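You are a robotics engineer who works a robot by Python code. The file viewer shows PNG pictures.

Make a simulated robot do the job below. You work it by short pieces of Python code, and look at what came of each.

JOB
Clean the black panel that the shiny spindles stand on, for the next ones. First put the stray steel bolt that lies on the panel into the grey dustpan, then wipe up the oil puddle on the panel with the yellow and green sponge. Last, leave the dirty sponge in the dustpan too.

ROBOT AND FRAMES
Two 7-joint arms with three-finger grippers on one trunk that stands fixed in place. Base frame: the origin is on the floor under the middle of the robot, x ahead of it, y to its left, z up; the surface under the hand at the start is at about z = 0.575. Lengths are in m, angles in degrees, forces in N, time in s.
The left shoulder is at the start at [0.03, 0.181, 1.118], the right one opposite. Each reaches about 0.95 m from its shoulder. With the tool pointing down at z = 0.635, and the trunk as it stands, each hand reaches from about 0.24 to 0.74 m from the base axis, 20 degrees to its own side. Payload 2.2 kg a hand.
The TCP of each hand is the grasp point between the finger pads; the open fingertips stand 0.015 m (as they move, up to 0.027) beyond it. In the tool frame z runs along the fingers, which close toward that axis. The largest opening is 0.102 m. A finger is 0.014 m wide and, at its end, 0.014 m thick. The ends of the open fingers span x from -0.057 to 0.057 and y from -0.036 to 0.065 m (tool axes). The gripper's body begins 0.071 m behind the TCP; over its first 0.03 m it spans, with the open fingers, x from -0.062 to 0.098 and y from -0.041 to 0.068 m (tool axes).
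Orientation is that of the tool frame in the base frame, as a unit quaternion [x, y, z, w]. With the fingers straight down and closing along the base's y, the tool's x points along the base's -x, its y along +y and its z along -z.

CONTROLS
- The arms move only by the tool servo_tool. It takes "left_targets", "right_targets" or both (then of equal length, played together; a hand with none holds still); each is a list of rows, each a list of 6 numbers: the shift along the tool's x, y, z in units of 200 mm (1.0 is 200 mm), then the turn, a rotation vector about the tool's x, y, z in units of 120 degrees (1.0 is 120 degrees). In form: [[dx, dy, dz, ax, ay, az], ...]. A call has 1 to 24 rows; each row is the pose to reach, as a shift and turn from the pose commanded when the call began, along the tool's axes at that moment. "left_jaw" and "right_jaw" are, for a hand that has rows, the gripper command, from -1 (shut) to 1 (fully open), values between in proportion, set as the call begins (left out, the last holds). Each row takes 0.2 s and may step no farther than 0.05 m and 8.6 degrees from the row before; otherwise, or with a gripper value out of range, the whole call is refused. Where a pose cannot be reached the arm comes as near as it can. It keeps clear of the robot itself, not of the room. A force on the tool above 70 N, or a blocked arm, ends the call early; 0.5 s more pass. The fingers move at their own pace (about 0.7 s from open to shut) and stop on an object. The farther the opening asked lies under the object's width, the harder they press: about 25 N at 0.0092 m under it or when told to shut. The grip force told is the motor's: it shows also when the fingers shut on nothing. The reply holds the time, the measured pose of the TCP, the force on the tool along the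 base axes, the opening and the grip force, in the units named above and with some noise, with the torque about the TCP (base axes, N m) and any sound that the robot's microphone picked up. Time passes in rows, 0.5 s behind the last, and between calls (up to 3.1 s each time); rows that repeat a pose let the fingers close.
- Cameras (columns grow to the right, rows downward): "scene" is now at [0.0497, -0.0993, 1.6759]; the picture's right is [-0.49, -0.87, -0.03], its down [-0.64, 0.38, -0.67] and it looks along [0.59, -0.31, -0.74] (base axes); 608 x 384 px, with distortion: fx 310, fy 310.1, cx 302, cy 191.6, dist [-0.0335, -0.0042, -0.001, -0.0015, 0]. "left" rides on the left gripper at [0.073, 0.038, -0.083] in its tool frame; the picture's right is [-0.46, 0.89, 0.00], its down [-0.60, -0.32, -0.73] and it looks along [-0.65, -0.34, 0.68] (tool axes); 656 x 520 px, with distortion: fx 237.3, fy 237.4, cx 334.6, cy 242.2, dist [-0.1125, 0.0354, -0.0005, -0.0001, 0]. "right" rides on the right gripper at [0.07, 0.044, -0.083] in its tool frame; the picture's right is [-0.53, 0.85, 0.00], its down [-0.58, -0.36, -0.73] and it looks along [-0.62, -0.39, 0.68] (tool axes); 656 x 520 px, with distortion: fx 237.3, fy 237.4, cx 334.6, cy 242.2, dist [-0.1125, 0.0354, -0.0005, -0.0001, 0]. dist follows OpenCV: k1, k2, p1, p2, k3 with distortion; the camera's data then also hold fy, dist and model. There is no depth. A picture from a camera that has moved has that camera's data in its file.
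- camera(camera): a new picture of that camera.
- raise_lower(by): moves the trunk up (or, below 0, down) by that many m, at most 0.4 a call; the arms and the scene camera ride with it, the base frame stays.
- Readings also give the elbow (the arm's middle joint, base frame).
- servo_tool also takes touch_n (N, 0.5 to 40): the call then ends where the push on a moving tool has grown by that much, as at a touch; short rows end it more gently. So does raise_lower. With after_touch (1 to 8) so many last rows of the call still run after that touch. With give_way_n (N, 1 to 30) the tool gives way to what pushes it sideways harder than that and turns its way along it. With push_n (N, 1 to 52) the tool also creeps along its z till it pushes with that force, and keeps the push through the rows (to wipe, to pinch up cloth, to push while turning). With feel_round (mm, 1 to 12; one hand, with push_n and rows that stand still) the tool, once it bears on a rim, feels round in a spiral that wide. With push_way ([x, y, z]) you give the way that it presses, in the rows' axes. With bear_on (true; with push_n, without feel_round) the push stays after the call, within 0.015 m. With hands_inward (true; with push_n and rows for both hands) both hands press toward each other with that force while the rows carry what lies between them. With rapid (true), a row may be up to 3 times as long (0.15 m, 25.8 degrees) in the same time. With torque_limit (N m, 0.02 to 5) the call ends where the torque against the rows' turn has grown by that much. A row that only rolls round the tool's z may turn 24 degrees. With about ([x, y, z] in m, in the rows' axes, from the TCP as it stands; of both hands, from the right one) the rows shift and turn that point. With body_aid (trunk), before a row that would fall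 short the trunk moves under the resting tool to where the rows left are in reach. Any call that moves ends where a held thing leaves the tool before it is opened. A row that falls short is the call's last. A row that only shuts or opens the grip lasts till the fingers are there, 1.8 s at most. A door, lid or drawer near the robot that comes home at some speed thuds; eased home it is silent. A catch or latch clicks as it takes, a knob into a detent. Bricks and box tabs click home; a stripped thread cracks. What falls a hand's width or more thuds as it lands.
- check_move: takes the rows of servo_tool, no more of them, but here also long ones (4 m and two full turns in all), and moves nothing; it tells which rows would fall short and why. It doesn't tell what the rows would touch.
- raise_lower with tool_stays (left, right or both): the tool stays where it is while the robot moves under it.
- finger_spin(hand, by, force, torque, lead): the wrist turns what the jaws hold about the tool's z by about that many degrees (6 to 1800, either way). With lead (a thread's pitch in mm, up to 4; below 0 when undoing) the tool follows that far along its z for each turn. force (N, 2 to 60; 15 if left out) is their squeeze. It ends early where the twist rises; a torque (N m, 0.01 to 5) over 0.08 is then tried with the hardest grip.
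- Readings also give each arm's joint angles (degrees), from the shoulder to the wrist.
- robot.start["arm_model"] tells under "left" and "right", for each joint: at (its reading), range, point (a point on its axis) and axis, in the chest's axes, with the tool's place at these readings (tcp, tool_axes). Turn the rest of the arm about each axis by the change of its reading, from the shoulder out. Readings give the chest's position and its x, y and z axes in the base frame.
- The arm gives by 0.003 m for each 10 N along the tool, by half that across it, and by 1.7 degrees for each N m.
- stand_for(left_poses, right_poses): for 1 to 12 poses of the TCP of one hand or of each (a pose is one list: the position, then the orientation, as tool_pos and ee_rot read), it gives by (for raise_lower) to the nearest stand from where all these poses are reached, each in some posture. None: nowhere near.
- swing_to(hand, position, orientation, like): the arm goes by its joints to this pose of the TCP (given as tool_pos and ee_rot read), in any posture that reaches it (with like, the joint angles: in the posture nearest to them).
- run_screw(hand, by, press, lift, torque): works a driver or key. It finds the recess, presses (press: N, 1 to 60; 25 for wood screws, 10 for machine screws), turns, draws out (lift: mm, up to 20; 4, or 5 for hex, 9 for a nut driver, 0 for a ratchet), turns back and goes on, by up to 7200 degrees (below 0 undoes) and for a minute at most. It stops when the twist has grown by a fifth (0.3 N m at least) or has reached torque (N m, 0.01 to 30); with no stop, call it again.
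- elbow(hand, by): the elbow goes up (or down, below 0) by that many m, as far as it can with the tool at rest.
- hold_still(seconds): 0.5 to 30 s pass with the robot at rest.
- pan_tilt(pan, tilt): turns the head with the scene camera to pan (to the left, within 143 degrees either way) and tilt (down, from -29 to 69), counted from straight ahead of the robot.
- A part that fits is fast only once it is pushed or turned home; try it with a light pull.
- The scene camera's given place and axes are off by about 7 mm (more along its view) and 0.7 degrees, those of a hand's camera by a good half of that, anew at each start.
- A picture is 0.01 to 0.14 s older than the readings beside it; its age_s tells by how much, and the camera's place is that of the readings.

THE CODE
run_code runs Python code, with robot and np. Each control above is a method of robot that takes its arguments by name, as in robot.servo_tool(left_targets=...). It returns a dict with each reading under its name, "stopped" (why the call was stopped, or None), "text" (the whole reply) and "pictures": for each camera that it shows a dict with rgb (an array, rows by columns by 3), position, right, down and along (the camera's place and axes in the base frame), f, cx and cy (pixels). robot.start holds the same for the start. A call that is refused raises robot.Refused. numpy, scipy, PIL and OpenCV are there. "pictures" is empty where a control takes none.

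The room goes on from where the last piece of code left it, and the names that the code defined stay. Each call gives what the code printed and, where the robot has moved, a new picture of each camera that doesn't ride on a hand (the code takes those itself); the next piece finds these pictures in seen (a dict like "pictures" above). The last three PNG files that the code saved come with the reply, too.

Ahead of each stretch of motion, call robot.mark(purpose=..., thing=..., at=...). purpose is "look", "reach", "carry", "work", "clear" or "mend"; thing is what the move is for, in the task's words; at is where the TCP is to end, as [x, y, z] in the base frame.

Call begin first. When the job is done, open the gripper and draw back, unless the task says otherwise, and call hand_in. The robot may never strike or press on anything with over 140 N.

Request:
begin()

```text
The code runs in /workdir/runs/start0.
clock: 0.0
left_tool_pos: [0.5163, 0.07, 1.001]
left_ee_rot: [-0.001, 1.0, 0.002, 0.004]
left_ft_force: [-1.1, 0.0, -0.8]
left_moment: [0.0, 0.0, 0.02]
left_grip_width: 0.0999
left_grip_force: 0.0
left_joint angles: [-11.9, 25.5, 11.3, 99.0, -23.9, 50.1, 28.3]
left_elbow: [0.248, 0.2366, 1.4133]
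right_tool_pos: [0.5272, -0.3735, 0.9935]
right_ee_rot: [0.0, 1.0, -0.001, 0.004]
right_ft_force: [-0.1, -0.3, 0.2]
right_moment: [0.02, 0.0, -0.02]
right_grip_width: 0.0996
right_grip_force: 0.1
right_joint angles: [11.8, 18.1, 14.3, 90.8, -26.7, 54.4, 3.3]
right_elbow: [0.2185, -0.3259, 1.4032]
trunk travel left (down, up): [-0.203, 0.337]
chest position: [0.0043, -0.0372, 1.1217]
chest axes: [[1.0, -0.0001, -0.0032], [0.0002, 0.9994, 0.0344], [0.0032, -0.0344, 0.9994]]
head pan, tilt: [-29.4, 46.9]
at 0 s; pictures: scene
```

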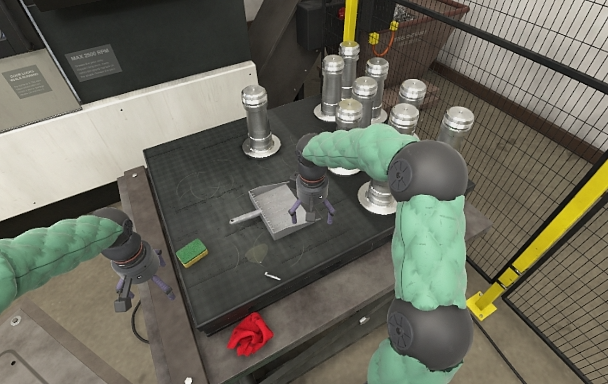

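```python
from PIL import Image
import cv2
print(robot.start.keys())
print(robot.start['text'])
def save(p,name,box=None,s=1):
    im=Image.fromarray(p['rgb'])
    if box: im=im.crop(box)
    im=im.resize((im.width*s,im.height*s),Image.LANCZOS)
    im.save(name)
P0={}
for c in ['scene','left','right']:
    r=robot.camera(camera=c)
    p=r['pictures'][c]; P0[c]=p
    print(c,{k:v for k,v in p.items() if k!='rgb'})
save(P0['scene'],'s.png',(130,130,400,370),4)
save(P0['left'],'l.png',None,2)
save(P0['right'],'r.png',None,2)
print(robot.start['arm_model'])
```

```text
dict_keys(['stopped', 'text', 'clock', 'left_tool_pos', 'left_ee_rot', 'left_ft_force', 'left_moment', 'left_grip_width', 'left_grip_force', 'left_joint angles', 'left_elbow', 'right_tool_pos', 'right_ee_rot', 'right_ft_force', 'right_moment', 'right_grip_width', 'right_grip_force', 'right_joint angles', 'right_elbow', 'trunk travel left (down, up)', 'chest position', 'chest axes', 'head pan, tilt', 'pictures', 'arm_model'])
clock: 0.0
left_tool_pos: [0.5163, 0.07, 1.001]
left_ee_rot: [-0.001, 1.0, 0.002, 0.004]
left_ft_force: [-1.1, 0.0, -0.8]
left_moment: [0.0, 0.0, 0.02]
left_grip_width: 0.0999
left_grip_force: 0.0
left_joint angles: [-11.9, 25.5, 11.3, 99.0, -23.9, 50.1, 28.3]
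left_elbow: [0.248, 0.2366, 1.4133]
right_tool_pos: [0.5272, -0.3735, 0.9935]
right_ee_rot: [0.0, 1.0, -0.001, 0.004]
right_ft_force: [-0.1, -0.3, 0.2]
right_moment: [0.02, 0.0, -0.02]
right_grip_width: 0.0996
right_grip_force: 0.1
right_joint angles: [11.8, 18.1, 14.3, 90.8, -26.7, 54.4, 3.3]
right_elbow: [0.2185, -0.3259, 1.4032]
trunk travel left (down, up): [-0.203, 0.337]
chest position: [0.0043, -0.0372, 1.1217]
chest axes: [[1.0, -0.0001, -0.0032], [0.0002, 0.9994, 0.0344], [0.0032, -0.0344, 0.9994]]
head pan, tilt: [-29.4, 46.9]
scene {'position': array([ 0.0497, -0.0993,  1.6759]), 'right': array([-0.4903, -0.8711, -0.0284]), 'down': array([-0.6384,  0.3812, -0.6687]), 'along': array([ 0.5933, -0.3098, -0.743 ]), 'f': 310.0, 'cx': 302.0, 'cy': 191.6, 'fy': 310.1, 'dist': array([-0.0335, -0.0042, -0.001 , -0.0015,  0.    ]), 'model': 'radial', 'age_s': 0.118}
left {'position': array([0.4424, 0.1077, 1.0841]), 'right': array([0.4637, 0.8859, 0.0077]), 'down': array([ 0.5996, -0.3202,  0.7335]), 'along': array([ 0.6523, -0.3355, -0.6797]), 'f': 237.3, 'cx': 334.6, 'cy': 242.2, 'fy': 237.4, 'dist': array([-1.125e-01,  3.540e-02, -5.000e-04, -1.000e-04,  0.000e+00]), 'model': 'radial', 'age_s': 0.115}
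right {'position': array([ 0.4543, -0.3303,  1.0762]), 'right': array([0.5335, 0.8458, 0.0037]), 'down': array([ 0.5709, -0.3633,  0.7363]), 'along': array([ 0.6241, -0.3907, -0.6766]), 'f': 237.3, 'cx': 334.6, 'cy': 242.2, 'fy': 237.4, 'dist': array([-1.125e-01,  3.540e-02, -5.000e-04, -1.000e-04,  0.000e+00]), 'model': 'radial', 'age_s': 0.115}
{'left': {'at': [-11.92, 25.52, 11.29, 98.97, -23.9, 50.11, 28.34], 'range': [[-129.0, 129.0], [-84.0, 118.0], [-26.0, 95.0], [2.0, 147.0], [-164.0, 164.0], [-115.0, 115.0], [-172.0, 172.0]], 'point': [[0.027, 0.1566, -0.1668], [0.0265, 0.2194, -0.0115], [0.1049, 0.2673, 0.1516], [0.244, 0.2877, 0.2809], [0.3463, 0.2479, 0.2404], [0.5071, 0.1534, 0.0975], [0.508, 0.1489, 0.0276]], 'axis': [[-0.0029, 0.375, 0.927], [0.2077, 0.9071, -0.3662], [0.2077, 0.9071, -0.3662], [0.2077, 0.9071, -0.3662], [-0.6843, 0.4022, 0.6082], [0.473, 0.8797, -0.0495], [-0.0131, 0.0632, 0.9979]], 'slides': [False, False, False, False, False, False, False], 'tcp': [0.5101, 0.1389, -0.1305], 'tool_axes': [[-0.9999, -0.0027, -0.0129], [-0.0019, 0.998, -0.0633], [0.0131, -0.0632, -0.9979]]}, 'right': {'at': [11.8, 18.11, 14.31, 90.78, -26.69, 54.45, 3.31], 'range': [[-129.0, 129.0], [-84.0, 118.0], [-26.0, 95.0], [2.0, 147.0], [-164.0, 164.0], [-115.0, 115.0], [-172.0, 172.0]], 'point': [[0.0269, -0.0909, -0.1583], [0.0264, -0.1429, 0.001], [0.0829, -0.2094, 0.1666], [0.2122, -0.2779, 0.2894], [0.3232, -0.291, 0.2553], [0.5161, -0.2893, 0.1211], [0.5172, -0.2941, 0.0512]], 'axis': [[0.003, 0.3104, -0.9506], [0.2035, 0.9305, 0.3045], [0.2035, 0.9305, 0.3045], [0.2035, 0.9305, 0.3045], [0.8209, 0.0074, -0.571], [-0.0579, 0.9958, -0.0703], [0.0151, -0.0696, -0.9975]], 'slides': [False, False, False, False, False, False, False], 'tcp': [0.5196, -0.3052, -0.1069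], 'tool_axes': [[-0.9999, -0.0012, -0.015], [-0.0001, 0.9976, -0.0696], [0.0151, -0.0696, -0.9975]]}}
at 0 s; pictures: s.png, l.png, r.png
```

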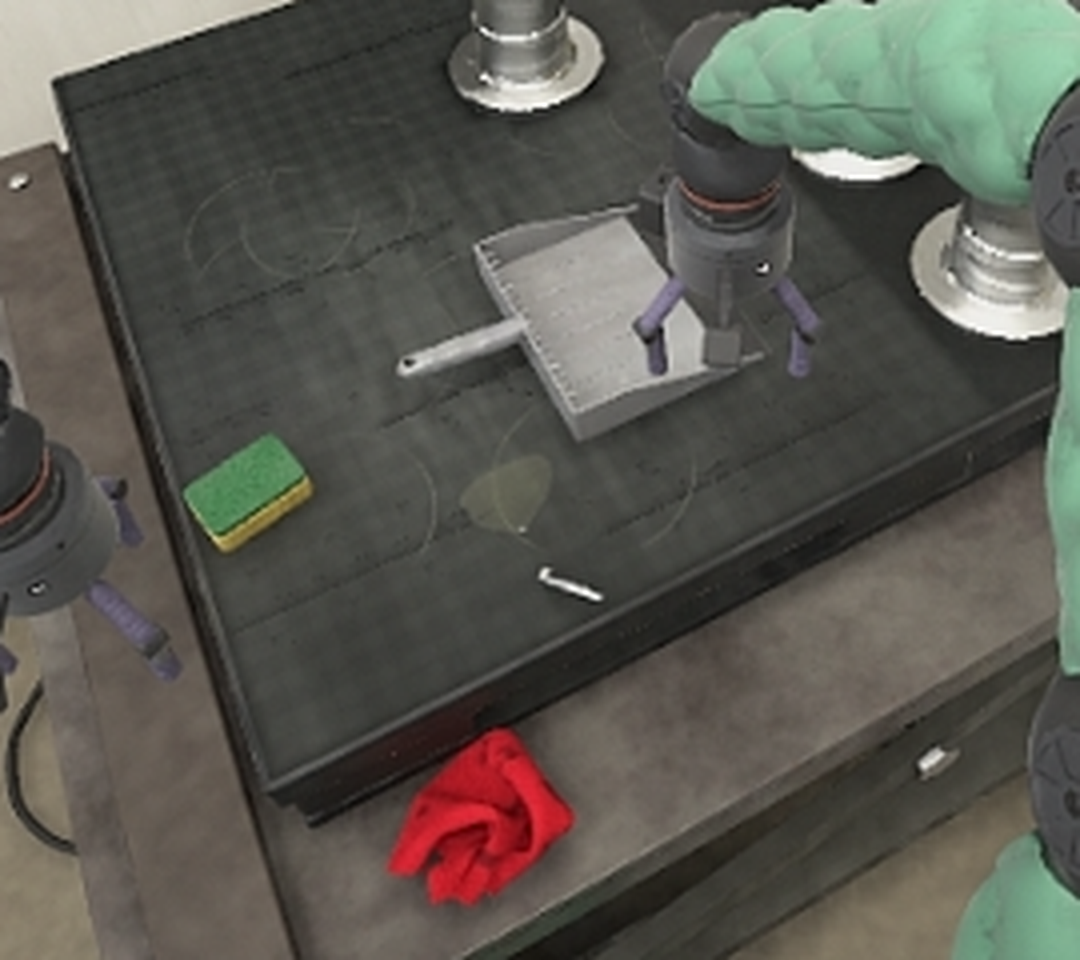

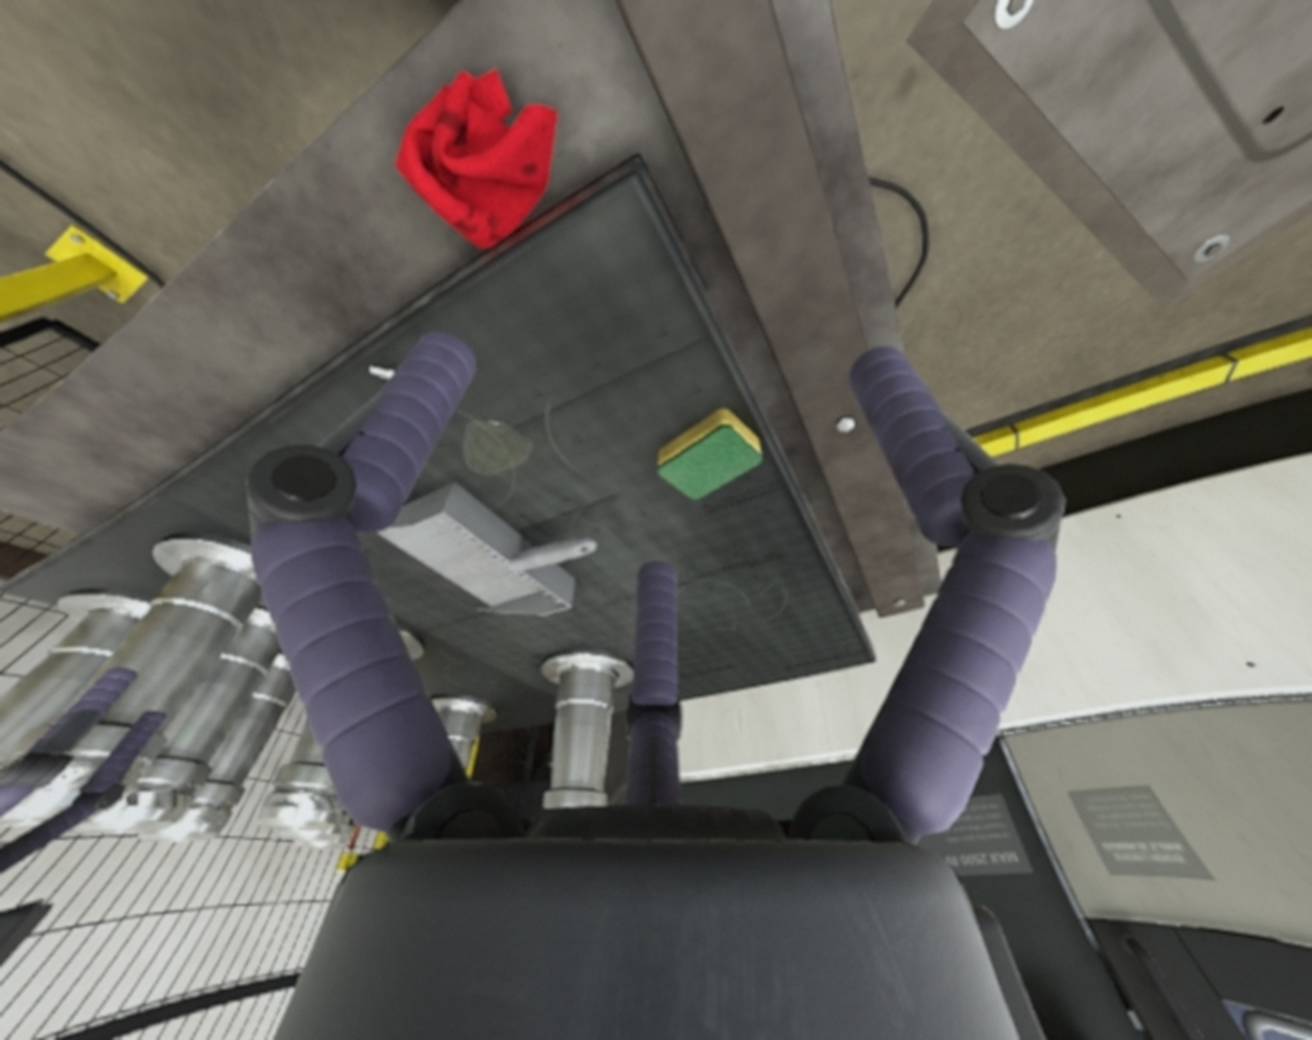

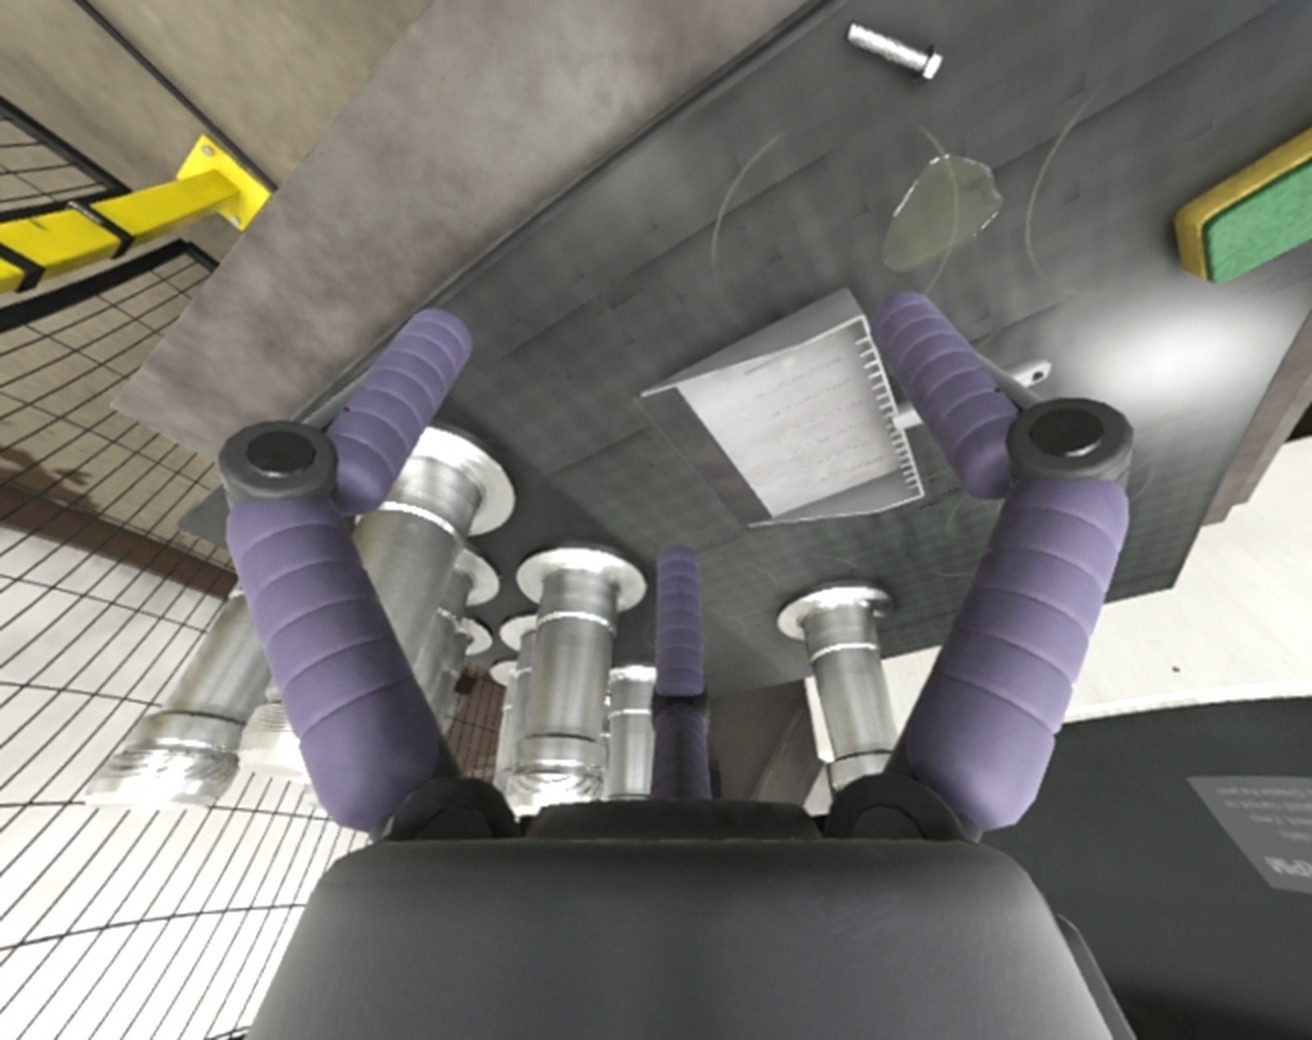

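```python
from scipy.spatial.transform import Rotation as Rot
def K(p): return np.array([[p['f'],0,p['cx']],[0,p['fy'],p['cy']],[0,0,1.]])
def Rm(p): return np.array([p['right'],p['down'],p['along']]).T
def ray(p,uv):
    n=cv2.undistortPointsIter(np.array([[uv]],float),K(p),np.array(p['dist']),None,None,(3,100,1e-9))[0,0]
    d=Rm(p)@np.array([n[0],n[1],1.]); return np.array(p['position']),d/np.linalg.norm(d)
def onz(p,uv,z):
    o,d=ray(p,uv); return o+d*(z-o[2])/d[2]
def proj(p,X):
    X=np.atleast_2d(np.array(X,float)); Xc=(X-p['position'])@Rm(p)
    return cv2.projectPoints(Xc,np.zeros(3),np.zeros(3),K(p),np.array(p['dist']))[0][:,0]
def tri(obs):
    A=np.zeros((3,3));b=np.zeros(3)
    for p,uv in obs:
        o,d=ray(p,uv);M=np.eye(3)-np.outer(d,d);A+=M;b+=M@o
    X=np.linalg.solve(A,b)
    return X.round(4),[round(float(np.linalg.norm(np.cross(X-ray(p,uv)[0],ray(p,uv)[1]))),4) for p,uv in obs]
from PIL import ImageDraw
def crop(p,name,box,s,step=10,pts=None):
    im=Image.fromarray(p['rgb']).crop(box); im=im.resize((im.width*s,im.height*s),Image.BICUBIC)
    d=ImageDraw.Draw(im)
    for u in range((box[0]//step+1)*step,box[2],step):
        x=(u-box[0]+.5)*s; d.line([x,0,x,8],fill='yellow'); d.text((x-8,10),str(u),fill='yellow')
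    for v in range((box[1]//step+1)*step,box[3],step):
        y=(v-box[1]+.5)*s; d.line([0,y,8,y],fill='yellow'); d.text((10,y-5),str(v),fill='yellow')
    if pts is not None:
        for u,v in pts:
            x=(u-box[0]+.5)*s;y=(v-box[1]+.5)*s; d.ellipse([x-2,y-2,x+2,y+2],fill='red')
    im.save(name)
crop(P0['scene'],'s.png',(165,170,335,300),8)
crop(P0['left'],'l.png',(170,170,400,320),6)
crop(P0['right'],'r.png',(400,0,656,200),5)
```

```text
at 0 s; pictures: s.png, l.png, r.png
```

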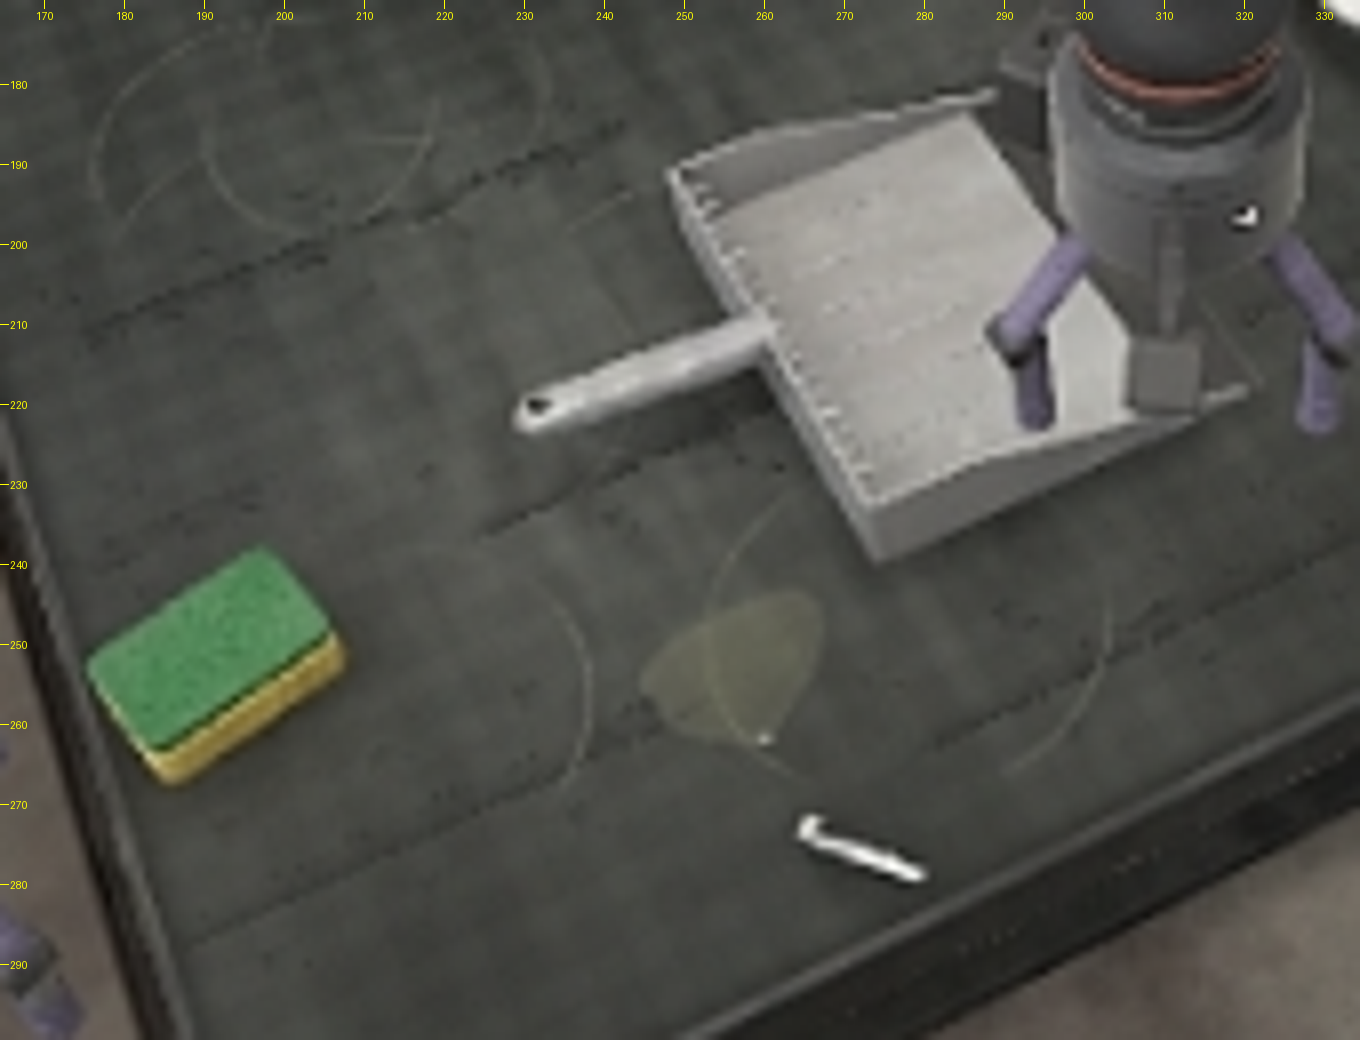

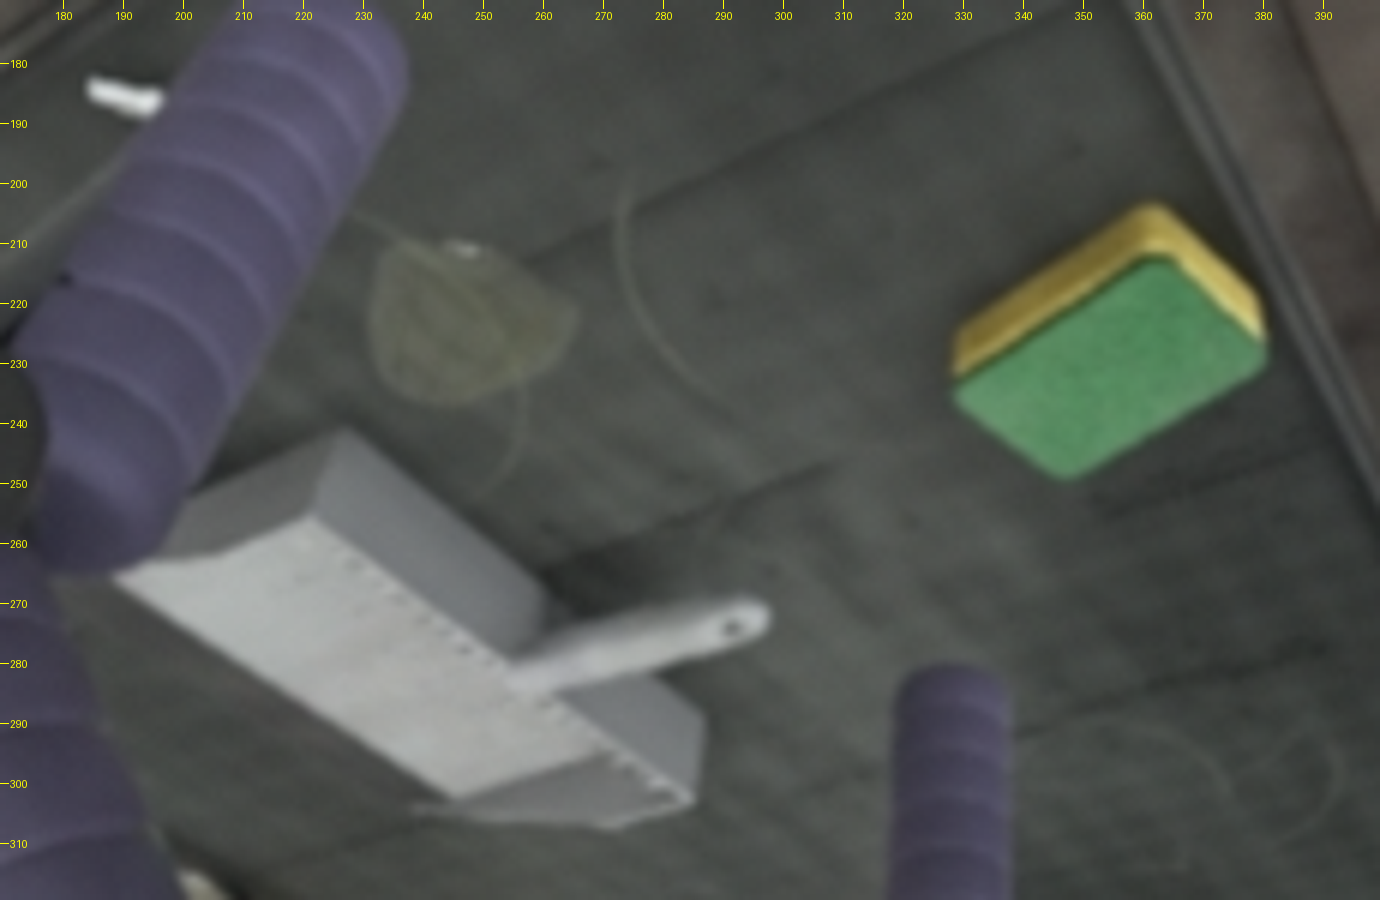

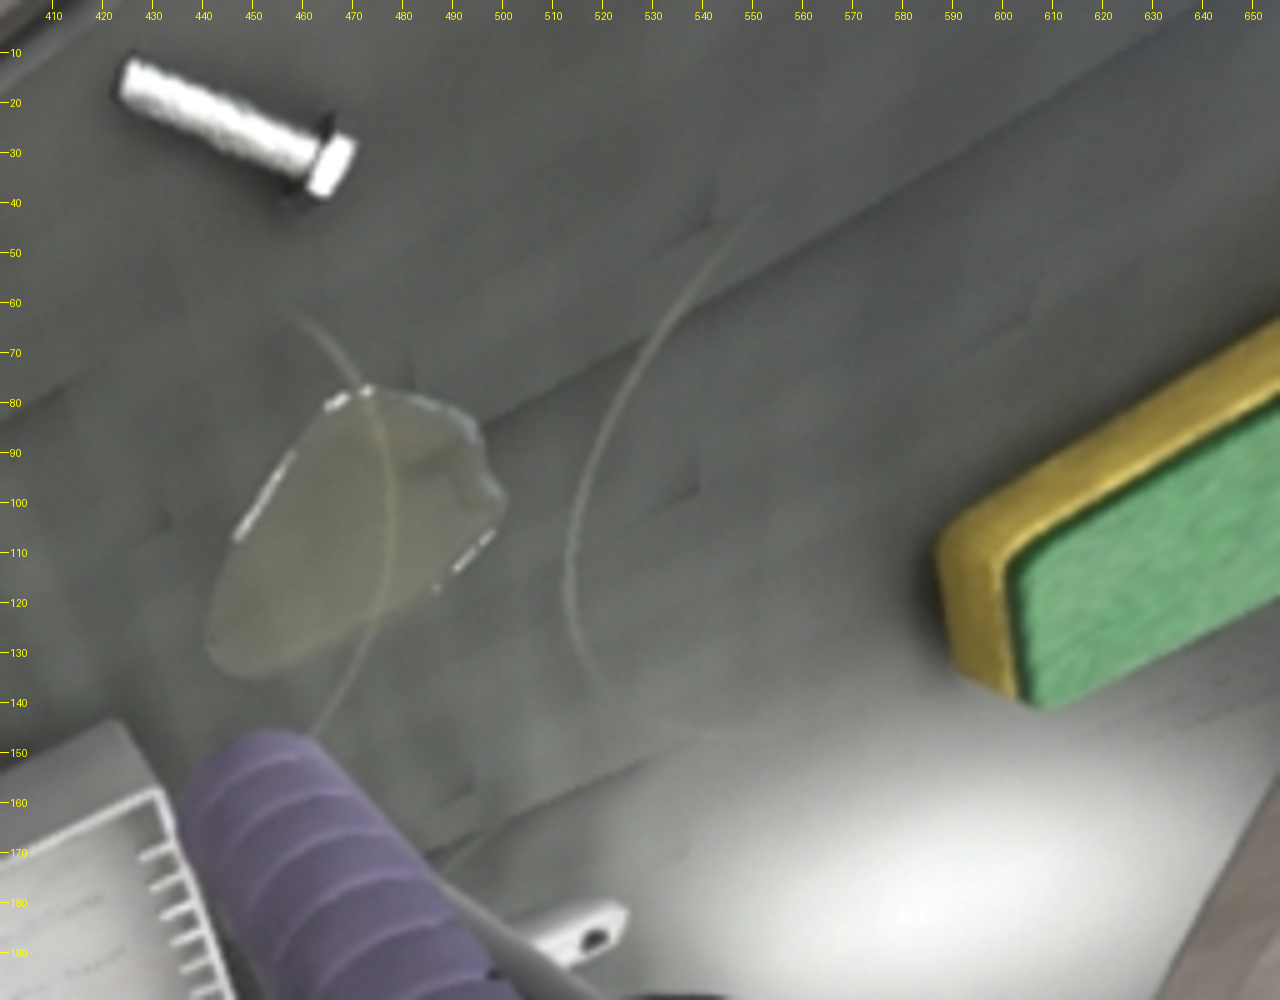

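```python
S,L,R=P0['scene'],P0['left'],P0['right']
pts={
'bolt tip':[(S,(280,279)),(L,(184.2,184)),(R,(424.5,15))],
'bolt head':[(S,(265,272.7)),(R,(466.5,33))],
'pan corner bottom':[(S,(274.3,239.8)),(L,(226.7,240.3)),(R,(423.5,143.2))],
'pan corner top':[(S,(273.6,232.5)),(L,(221.2,255.5)),(R,(431,158))],
'pan corner top far':[(S,(248.3,191)),(L,(285,303)),(R,(461,247.5))],
'hole':[(S,(231.7,220.1)),(L,(291.5,274)),(R,(518.3,187.3))],
'sponge top near right':[(S,(206.3,247.8)),(L,(327.5,235.3)),(R,(602,112))],
'sponge top far right':[(S,(197.5,237.3)),(L,(346.7,250.3)),(R,(605,143))],
'sponge top near left':[(S,(183.7,263.5)),(L,(362.7,211.3))],
'sponge top far left':[(S,(174.8,252.3)),(L,(382,229))],
'sponge bottom near right':[(S,(208,252)),(L,(328.2,225)),(R,(586,105.5))],
'puddle x arc far':[(S,(253.3,246.5)),(L,(256.5,233)),(R,(475,124))],
'pan lip far':[(S,(289,181.2)),(L,(238,304)),(R,(374,262))],
'pan lip near':[(S,(320.5,218)),(R,(320.5,197))],
}
for k,o in pts.items():
    print(k,tri(o), 'LR',tri(o[1:]) if len(o)==3 else '')
```

```text
bolt tip (array([ 0.5173, -0.2455,  0.7146]), [0.0047, 0.0054, 0.0008]) LR (array([ 0.519 , -0.2458,  0.7173]), [0.0029, 0.0029])
bolt head (array([ 0.556 , -0.2092,  0.721 ]), [0.0008, 0.0008]) LR 
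pan corner bottom (array([ 0.6718, -0.2964,  0.7079]), [0.005, 0.0053, 0.0011]) LR (array([ 0.6735, -0.2954,  0.7098]), [0.0029, 0.0029])
pan corner top (array([ 0.6739, -0.2983,  0.7517]), [0.0057, 0.0055, 0.0013]) LR (array([ 0.676 , -0.297 ,  0.7534]), [0.0028, 0.0028])
pan corner top far (array([ 0.9093, -0.2977,  0.7539]), [0.0072, 0.0067, 0.0008]) LR (array([ 0.9157, -0.2977,  0.7534]), [0.0026, 0.0026])
hole (array([ 0.79  , -0.1859,  0.7665]), [0.0037, 0.0043, 0.0006]) LR (array([ 0.7922, -0.1853,  0.7668]), [0.0023, 0.0023])
sponge top near right (array([ 0.742 , -0.0657,  0.7385]), [0.0032, 0.0049, 0.002]) LR (array([ 0.7436, -0.0649,  0.7389]), [0.0034, 0.0034])
sponge top far right (array([ 0.8016, -0.051 ,  0.7392]), [0.0036, 0.0057, 0.0023]) LR (array([ 0.8038, -0.0499,  0.7393]), [0.0039, 0.0039])
sponge top near left (array([0.7245, 0.022 , 0.7325]), [0.0027, 0.0027]) LR 
sponge top far left (array([0.7841, 0.0386, 0.7345]), [0.0035, 0.0035]) LR 
sponge bottom near right (array([ 0.7426, -0.0645,  0.7087]), [0.0025, 0.0042, 0.002]) LR (array([ 0.7437, -0.0636,  0.709 ]), [0.003, 0.003])
puddle x arc far (array([ 0.6839, -0.2161,  0.7093]), [0.0053, 0.0073, 0.0026]) LR (array([ 0.6858, -0.2148,  0.7108]), [0.0047, 0.0047])
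pan lip far (array([ 0.9042, -0.4887,  0.7142]), [0.007, 0.0053, 0.0068]) LR (array([ 0.915 , -0.4991,  0.7083]), [0.0032, 0.0032])
pan lip near (array([ 0.7081, -0.5253,  0.6433]), [0.0022, 0.0022]) LR
at 0 s; pictures: none, as the robot has not moved
```

```python
def ortho(p,name,z,x0,x1,y0,y1,res=0.0007,grid=0.05,marks=None,gain=1.0):
    xs=np.arange(x1,x0,-res); ys=np.arange(y1,y0,-res)
    X,Y=np.meshgrid(xs,ys,indexing='ij')
    Pw=np.stack([X.ravel(),Y.ravel(),np.full(X.size,z)],1)
    Xc=(Pw-p['position'])@Rm(p)
    zz=np.maximum(Xc[:,2],1e-3); a=Xc[:,0]/zz;b=Xc[:,1]/zz;r2=a*a+b*b
    k1,k2,p1,p2,k3=p['dist']; f=1+k1*r2+k2*r2*r2
    u=(a*f+2*p1*a*b+p2*(r2+2*a*a))*p['f']+p['cx']; v=(b*f+p1*(r2+2*b*b)+2*p2*a*b)*p['fy']+p['cy']
    u=np.clip(u,-50,2000);v=np.clip(v,-50,2000)
    img=cv2.remap(p['rgb'],u.reshape(X.shape).astype('f4'),v.reshape(X.shape).astype('f4'),cv2.INTER_CUBIC)
    raw=img.copy()
    img=np.clip(img*gain,0,255).astype('u1')
    im=Image.fromarray(img); d=ImageDraw.Draw(im)
    for x in np.arange(np.ceil(x0/grid)*grid,x1,grid):
        d.text((2,(x1-x)/res-5),'%.2f'%x,fill='yellow')
        for y in np.arange(np.ceil(y0/grid)*grid,y1,grid):
            cx,cy=(y1-y)/res,(x1-x)/res
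            d.line([cx-3,cy,cx+3,cy],fill='cyan');d.line([cx,cy-3,cx,cy+3],fill='cyan')
    for y in np.arange(np.ceil(y0/grid)*grid,y1,grid): d.text(((y1-y)/res-12,2),'%.2f'%y,fill='yellow')
    if marks is not None:
        for m in marks:
            cx,cy=(y1-m[1])/res,(x1-m[0])/res; d.ellipse([cx-3,cy-3,cx+3,cy+3],outline='red')
    im.save(name); return raw
for p,n in ((S,'s.png'),(L,'l.png'),(R,'r.png')): ortho(p,n,0.709,0.42,1.05,-0.75,0.12)
```

```text
at 0 s; pictures: s.png, l.png, r.png
```

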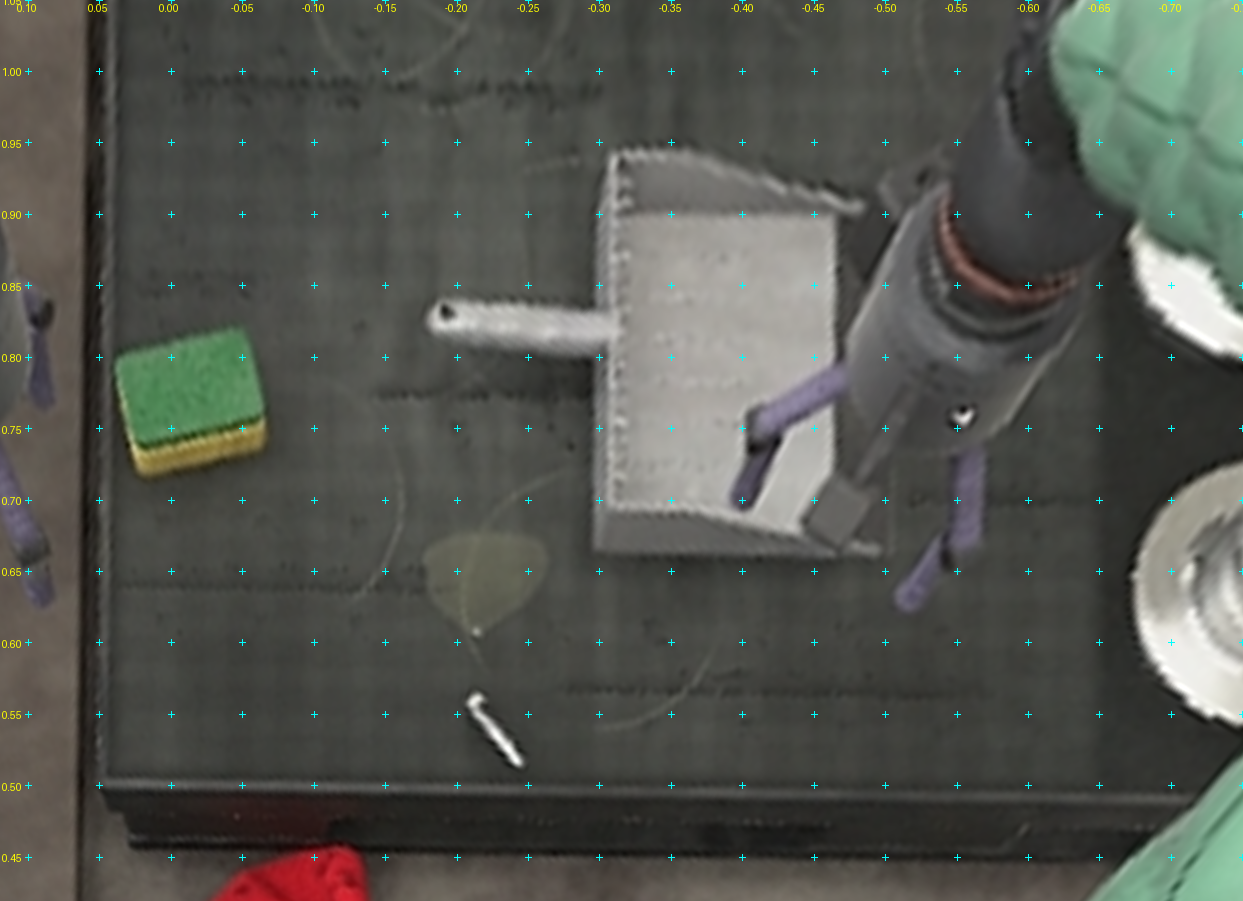

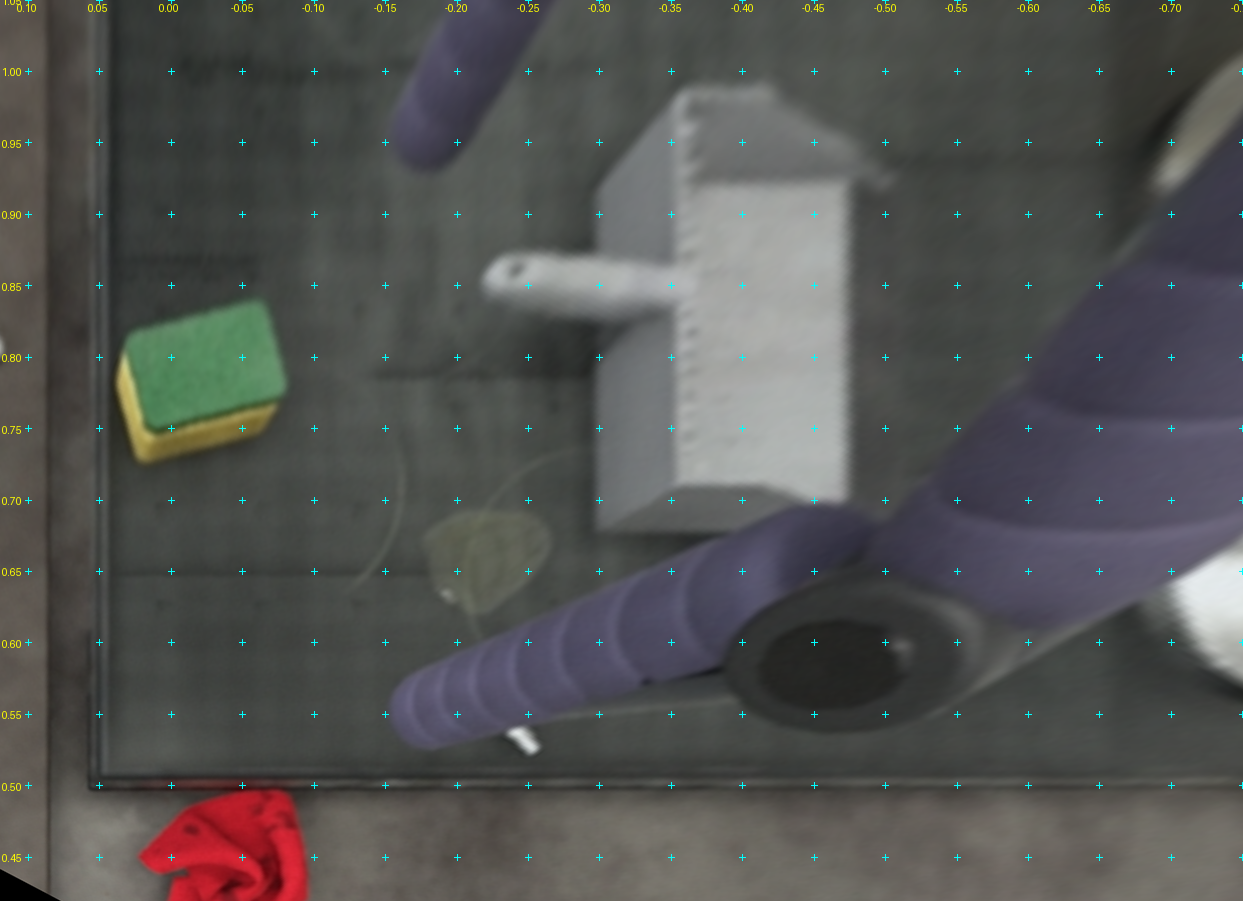

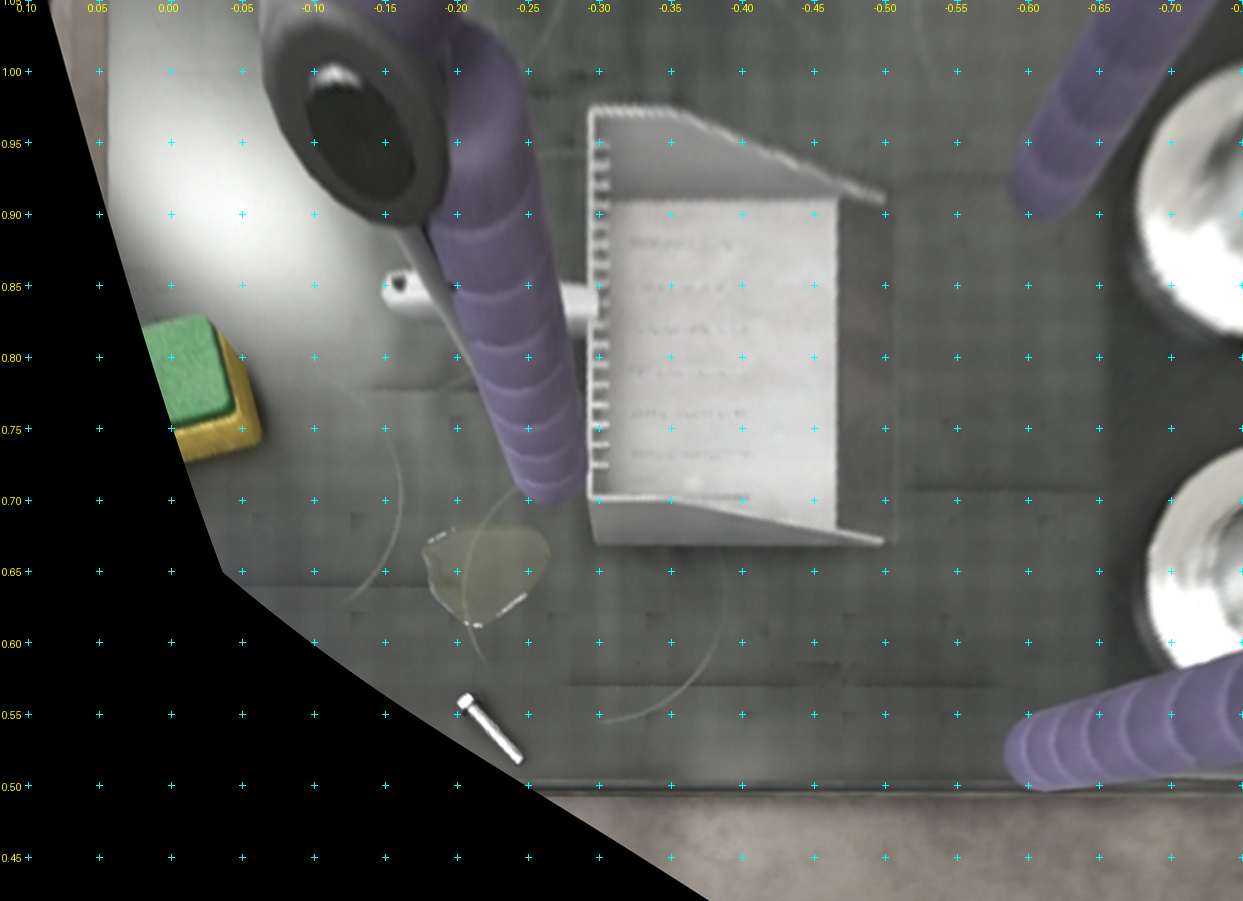

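```python
def Rdown(a):
    a=np.radians(a); y=np.array([np.cos(a),np.sin(a),0]); z=np.array([0,0,-1.]); return Rot.from_matrix(np.array([np.cross(y,z),y,z]).T)
def pose(p,a): return list(map(float,p))+list(map(float,Rdown(a).as_quat()))
st=robot.start
Rt=Rot.from_quat(st['right_ee_rot']); pt=np.array(st['right_tool_pos'])
def toolray(p,uv,Rt,pt):
    o,d=ray(p,uv); return Rt.inv().apply(o-pt),Rt.inv().apply(d)
for nm,uv,x in (('knuckle',(533,215),0.009),('base',(445,414),0.009),('tip',(452,152),0.0)):
    o,d=toolray(R,uv,Rt,pt); print(nm,(o+d*(x-o[0])/d[0]).round(4))
for nm,ps in (('bolt',[pose([0.538,-0.227,0.73],72)]),('pan',[pose([0.84,-0.36,0.74],72)]),('pan2',[pose([0.78,-0.38,0.73],72)]),('pan3',[pose([0.73,-0.38,0.73],72)]),('sponge',[pose([0.763,-0.014,0.735],103)]),('pud',[pose([0.65,-0.22,0.73],103)])):
    print(nm,robot.stand_for(right_poses=ps)['text'])
print(robot.stand_for(left_poses=[pose([0.74,-0.38,0.74],60),pose([0.763,-0.014,0.735],103)])['text'])
crop(R,'r.png',(410,0,490,55),14)
crop(R,'r2.png',(300,130,580,430),4)
```

```text
knuckle [ 0.009   0.0686 -0.0359]
base [ 0.009   0.0312 -0.0781]
tip [0.     0.0638 0.022 ]
bolt by: 0.0
pan by: None
pan2 by: None
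pan3 by: None
sponge by: None
pud by: -0.1
by: None
at 0 s; pictures: scene, r.png, r2.png
```

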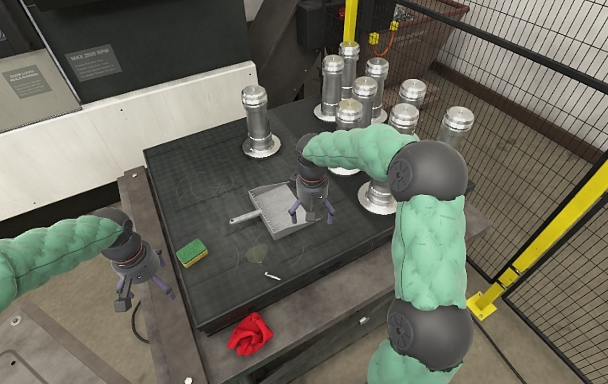

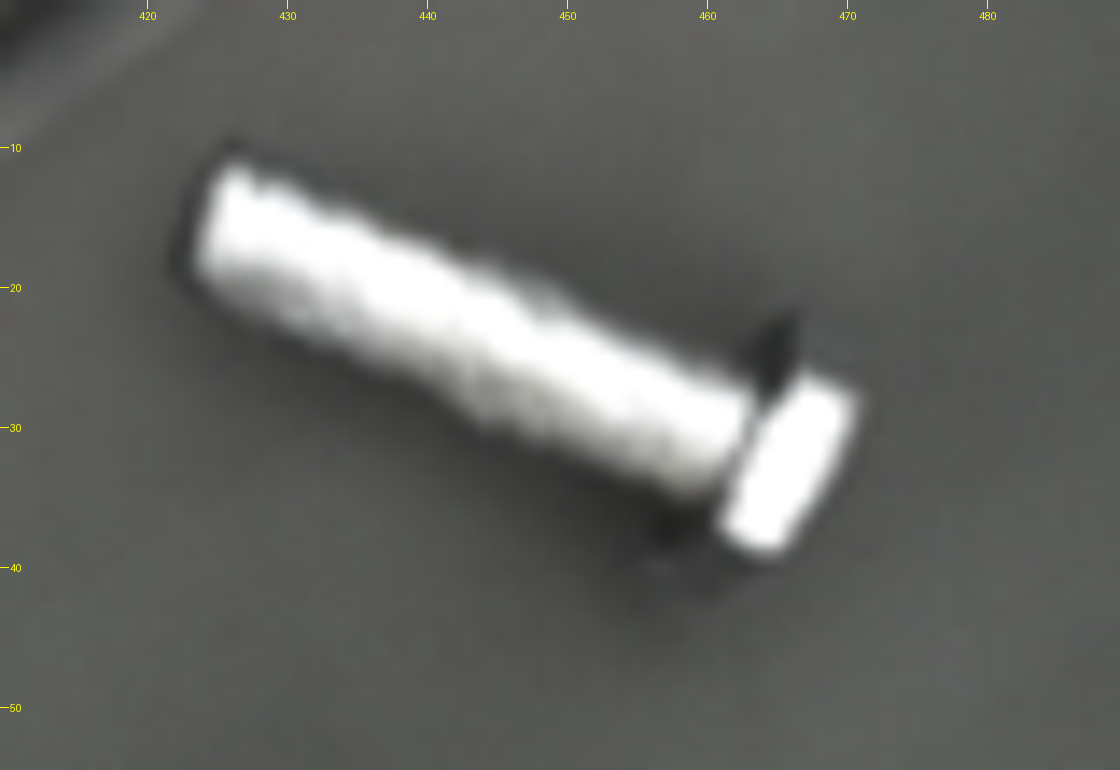

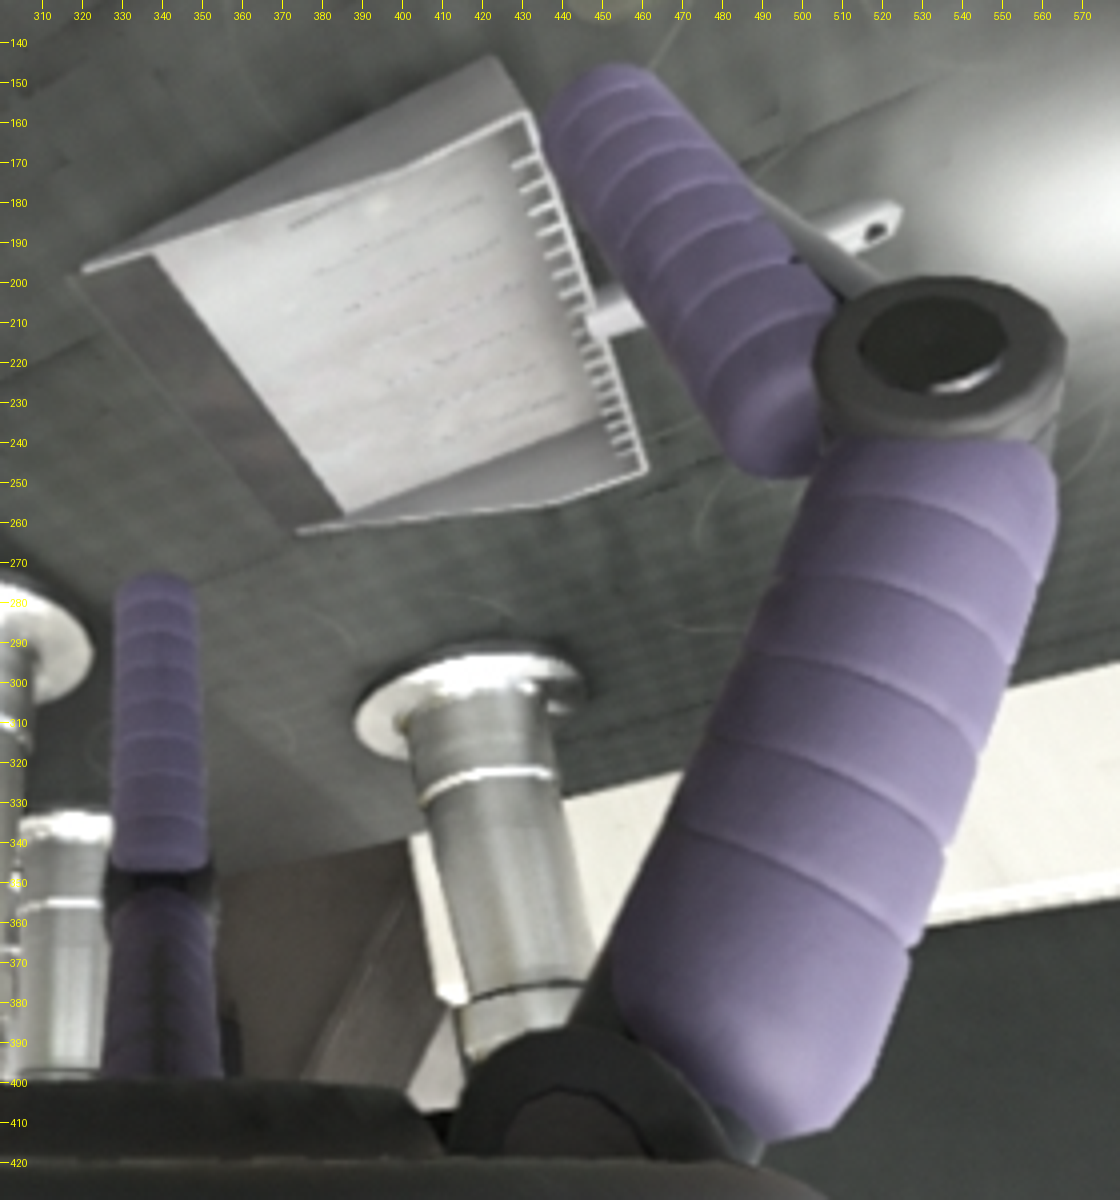

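```python
from scipy.optimize import least_squares
AM=st['arm_model']; CP=np.array(st['chest position']); CA=np.array(st['chest axes']).T
def fk(h,q,dz=0):
    m=AM[h]; Rr=np.eye(3); t=np.zeros(3); J=[]
    for i in range(7):
        p=np.array(m['point'][i]); a=np.array(m['axis'][i]); a=a/np.linalg.norm(a)
        J.append(Rr@p+t)
        Ri=Rot.from_rotvec(a*np.radians(q[i]-m['at'][i])).as_matrix()
        t=Rr@(p-Ri@p)+t; Rr=Rr@Ri
    f=lambda v:CA@v+CP+[0,0,dz]
    return f(Rr@m['tcp']+t),CA@Rr@np.array(m['tool_axes']).T,np.array([f(j) for j in J])
for h in ('left','right'):
    p,Rr,J=fk(h,st[h+'_joint angles']); print(p.round(4),J.round(3)); print(np.linalg.norm(J[2]-J[1]),np.linalg.norm(J[3]-J[2]),np.linalg.norm(J[5]-J[3]),np.linalg.norm(p-J[5]))
    for q3,q4 in ((0,2),(0,10),(0,20),(5,20),(10,30),(0,40),(10,50)):
        q=list(st[h+'_joint angles']); q[2]=q3;q[3]=q4; J=fk(h,q)[2]; print(q3,q4,np.linalg.norm(J[5]-J[1]).round(4))
def Rtool(a,tilt=0,tdir=0):
    t=np.radians(tdir); ax=np.array([np.sin(t),-np.cos(t),0])
    return Rot.from_rotvec(ax*np.radians(tilt))*Rdown(a)
print(Rtool(90,10,0).as_matrix()[:,2])
def pose(p,Rr): return list(map(float,p))+list(map(float,Rr.as_quat()))
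for tilt in (6,8,10,12,15,18,21,25,30):
    print(tilt,'R',robot.stand_for(right_poses=[pose([0.763,-0.014,0.742],Rtool(103,tilt,13))])['text'],'L',robot.stand_for(left_poses=[pose([0.763,-0.014,0.742],Rtool(103,tilt,-13))])['text'],'pan',robot.stand_for(right_poses=[pose([0.75,-0.38,0.742],Rtool(80,tilt,-15))])['text'])
```

```text
[0.5138 0.1062 0.9943] [[0.031 0.125 0.96 ]
 [0.031 0.182 1.118]
 [0.11  0.225 1.282]
 [0.249 0.241 1.412]
 [0.351 0.202 1.369]
 [0.512 0.113 1.223]
 [0.512 0.111 1.153]]
0.1871964652779853 0.19100704088121484 0.3476982812370452 0.2284796065284768
0 2 0.7212
0 10 0.7239
0 20 0.7223
5 20 0.719
10 30 0.705
0 40 0.7027
10 50 0.6696
[ 0.5236 -0.3386  1.0028] [[ 0.031 -0.123  0.96 ]
 [ 0.031 -0.18   1.118]
 [ 0.088 -0.252  1.281]
 [ 0.217 -0.325  1.401]
 [ 0.328 -0.337  1.366]
 [ 0.521 -0.331  1.231]
 [ 0.522 -0.333  1.161]]
0.18718391122861822 0.1910259688141027 0.3475778439659665 0.22857983033493487
0 2 0.7211
0 10 0.7238
0 20 0.7222
5 20 0.7189
10 30 0.7049
0 40 0.7026
10 50 0.6695
[ 0.17364818  0.         -0.98480775]
6 R by: None L by: None pan by: None
8 R by: None L by: None pan by: None
10 R by: None L by: None pan by: None
12 R by: None L by: None pan by: None
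15 R by: None L by: None pan by: -0.2
18 R by: -0.1 L by: -0.2 pan by: -0.1
21 R by: -0.1 L by: -0.1 pan by: -0.1
25 R by: -0.1 L by: -0.1 pan by: -0.1
30 R by: -0.1 L by: -0.1 pan by: -0.1
at 0 s; pictures: scene
```

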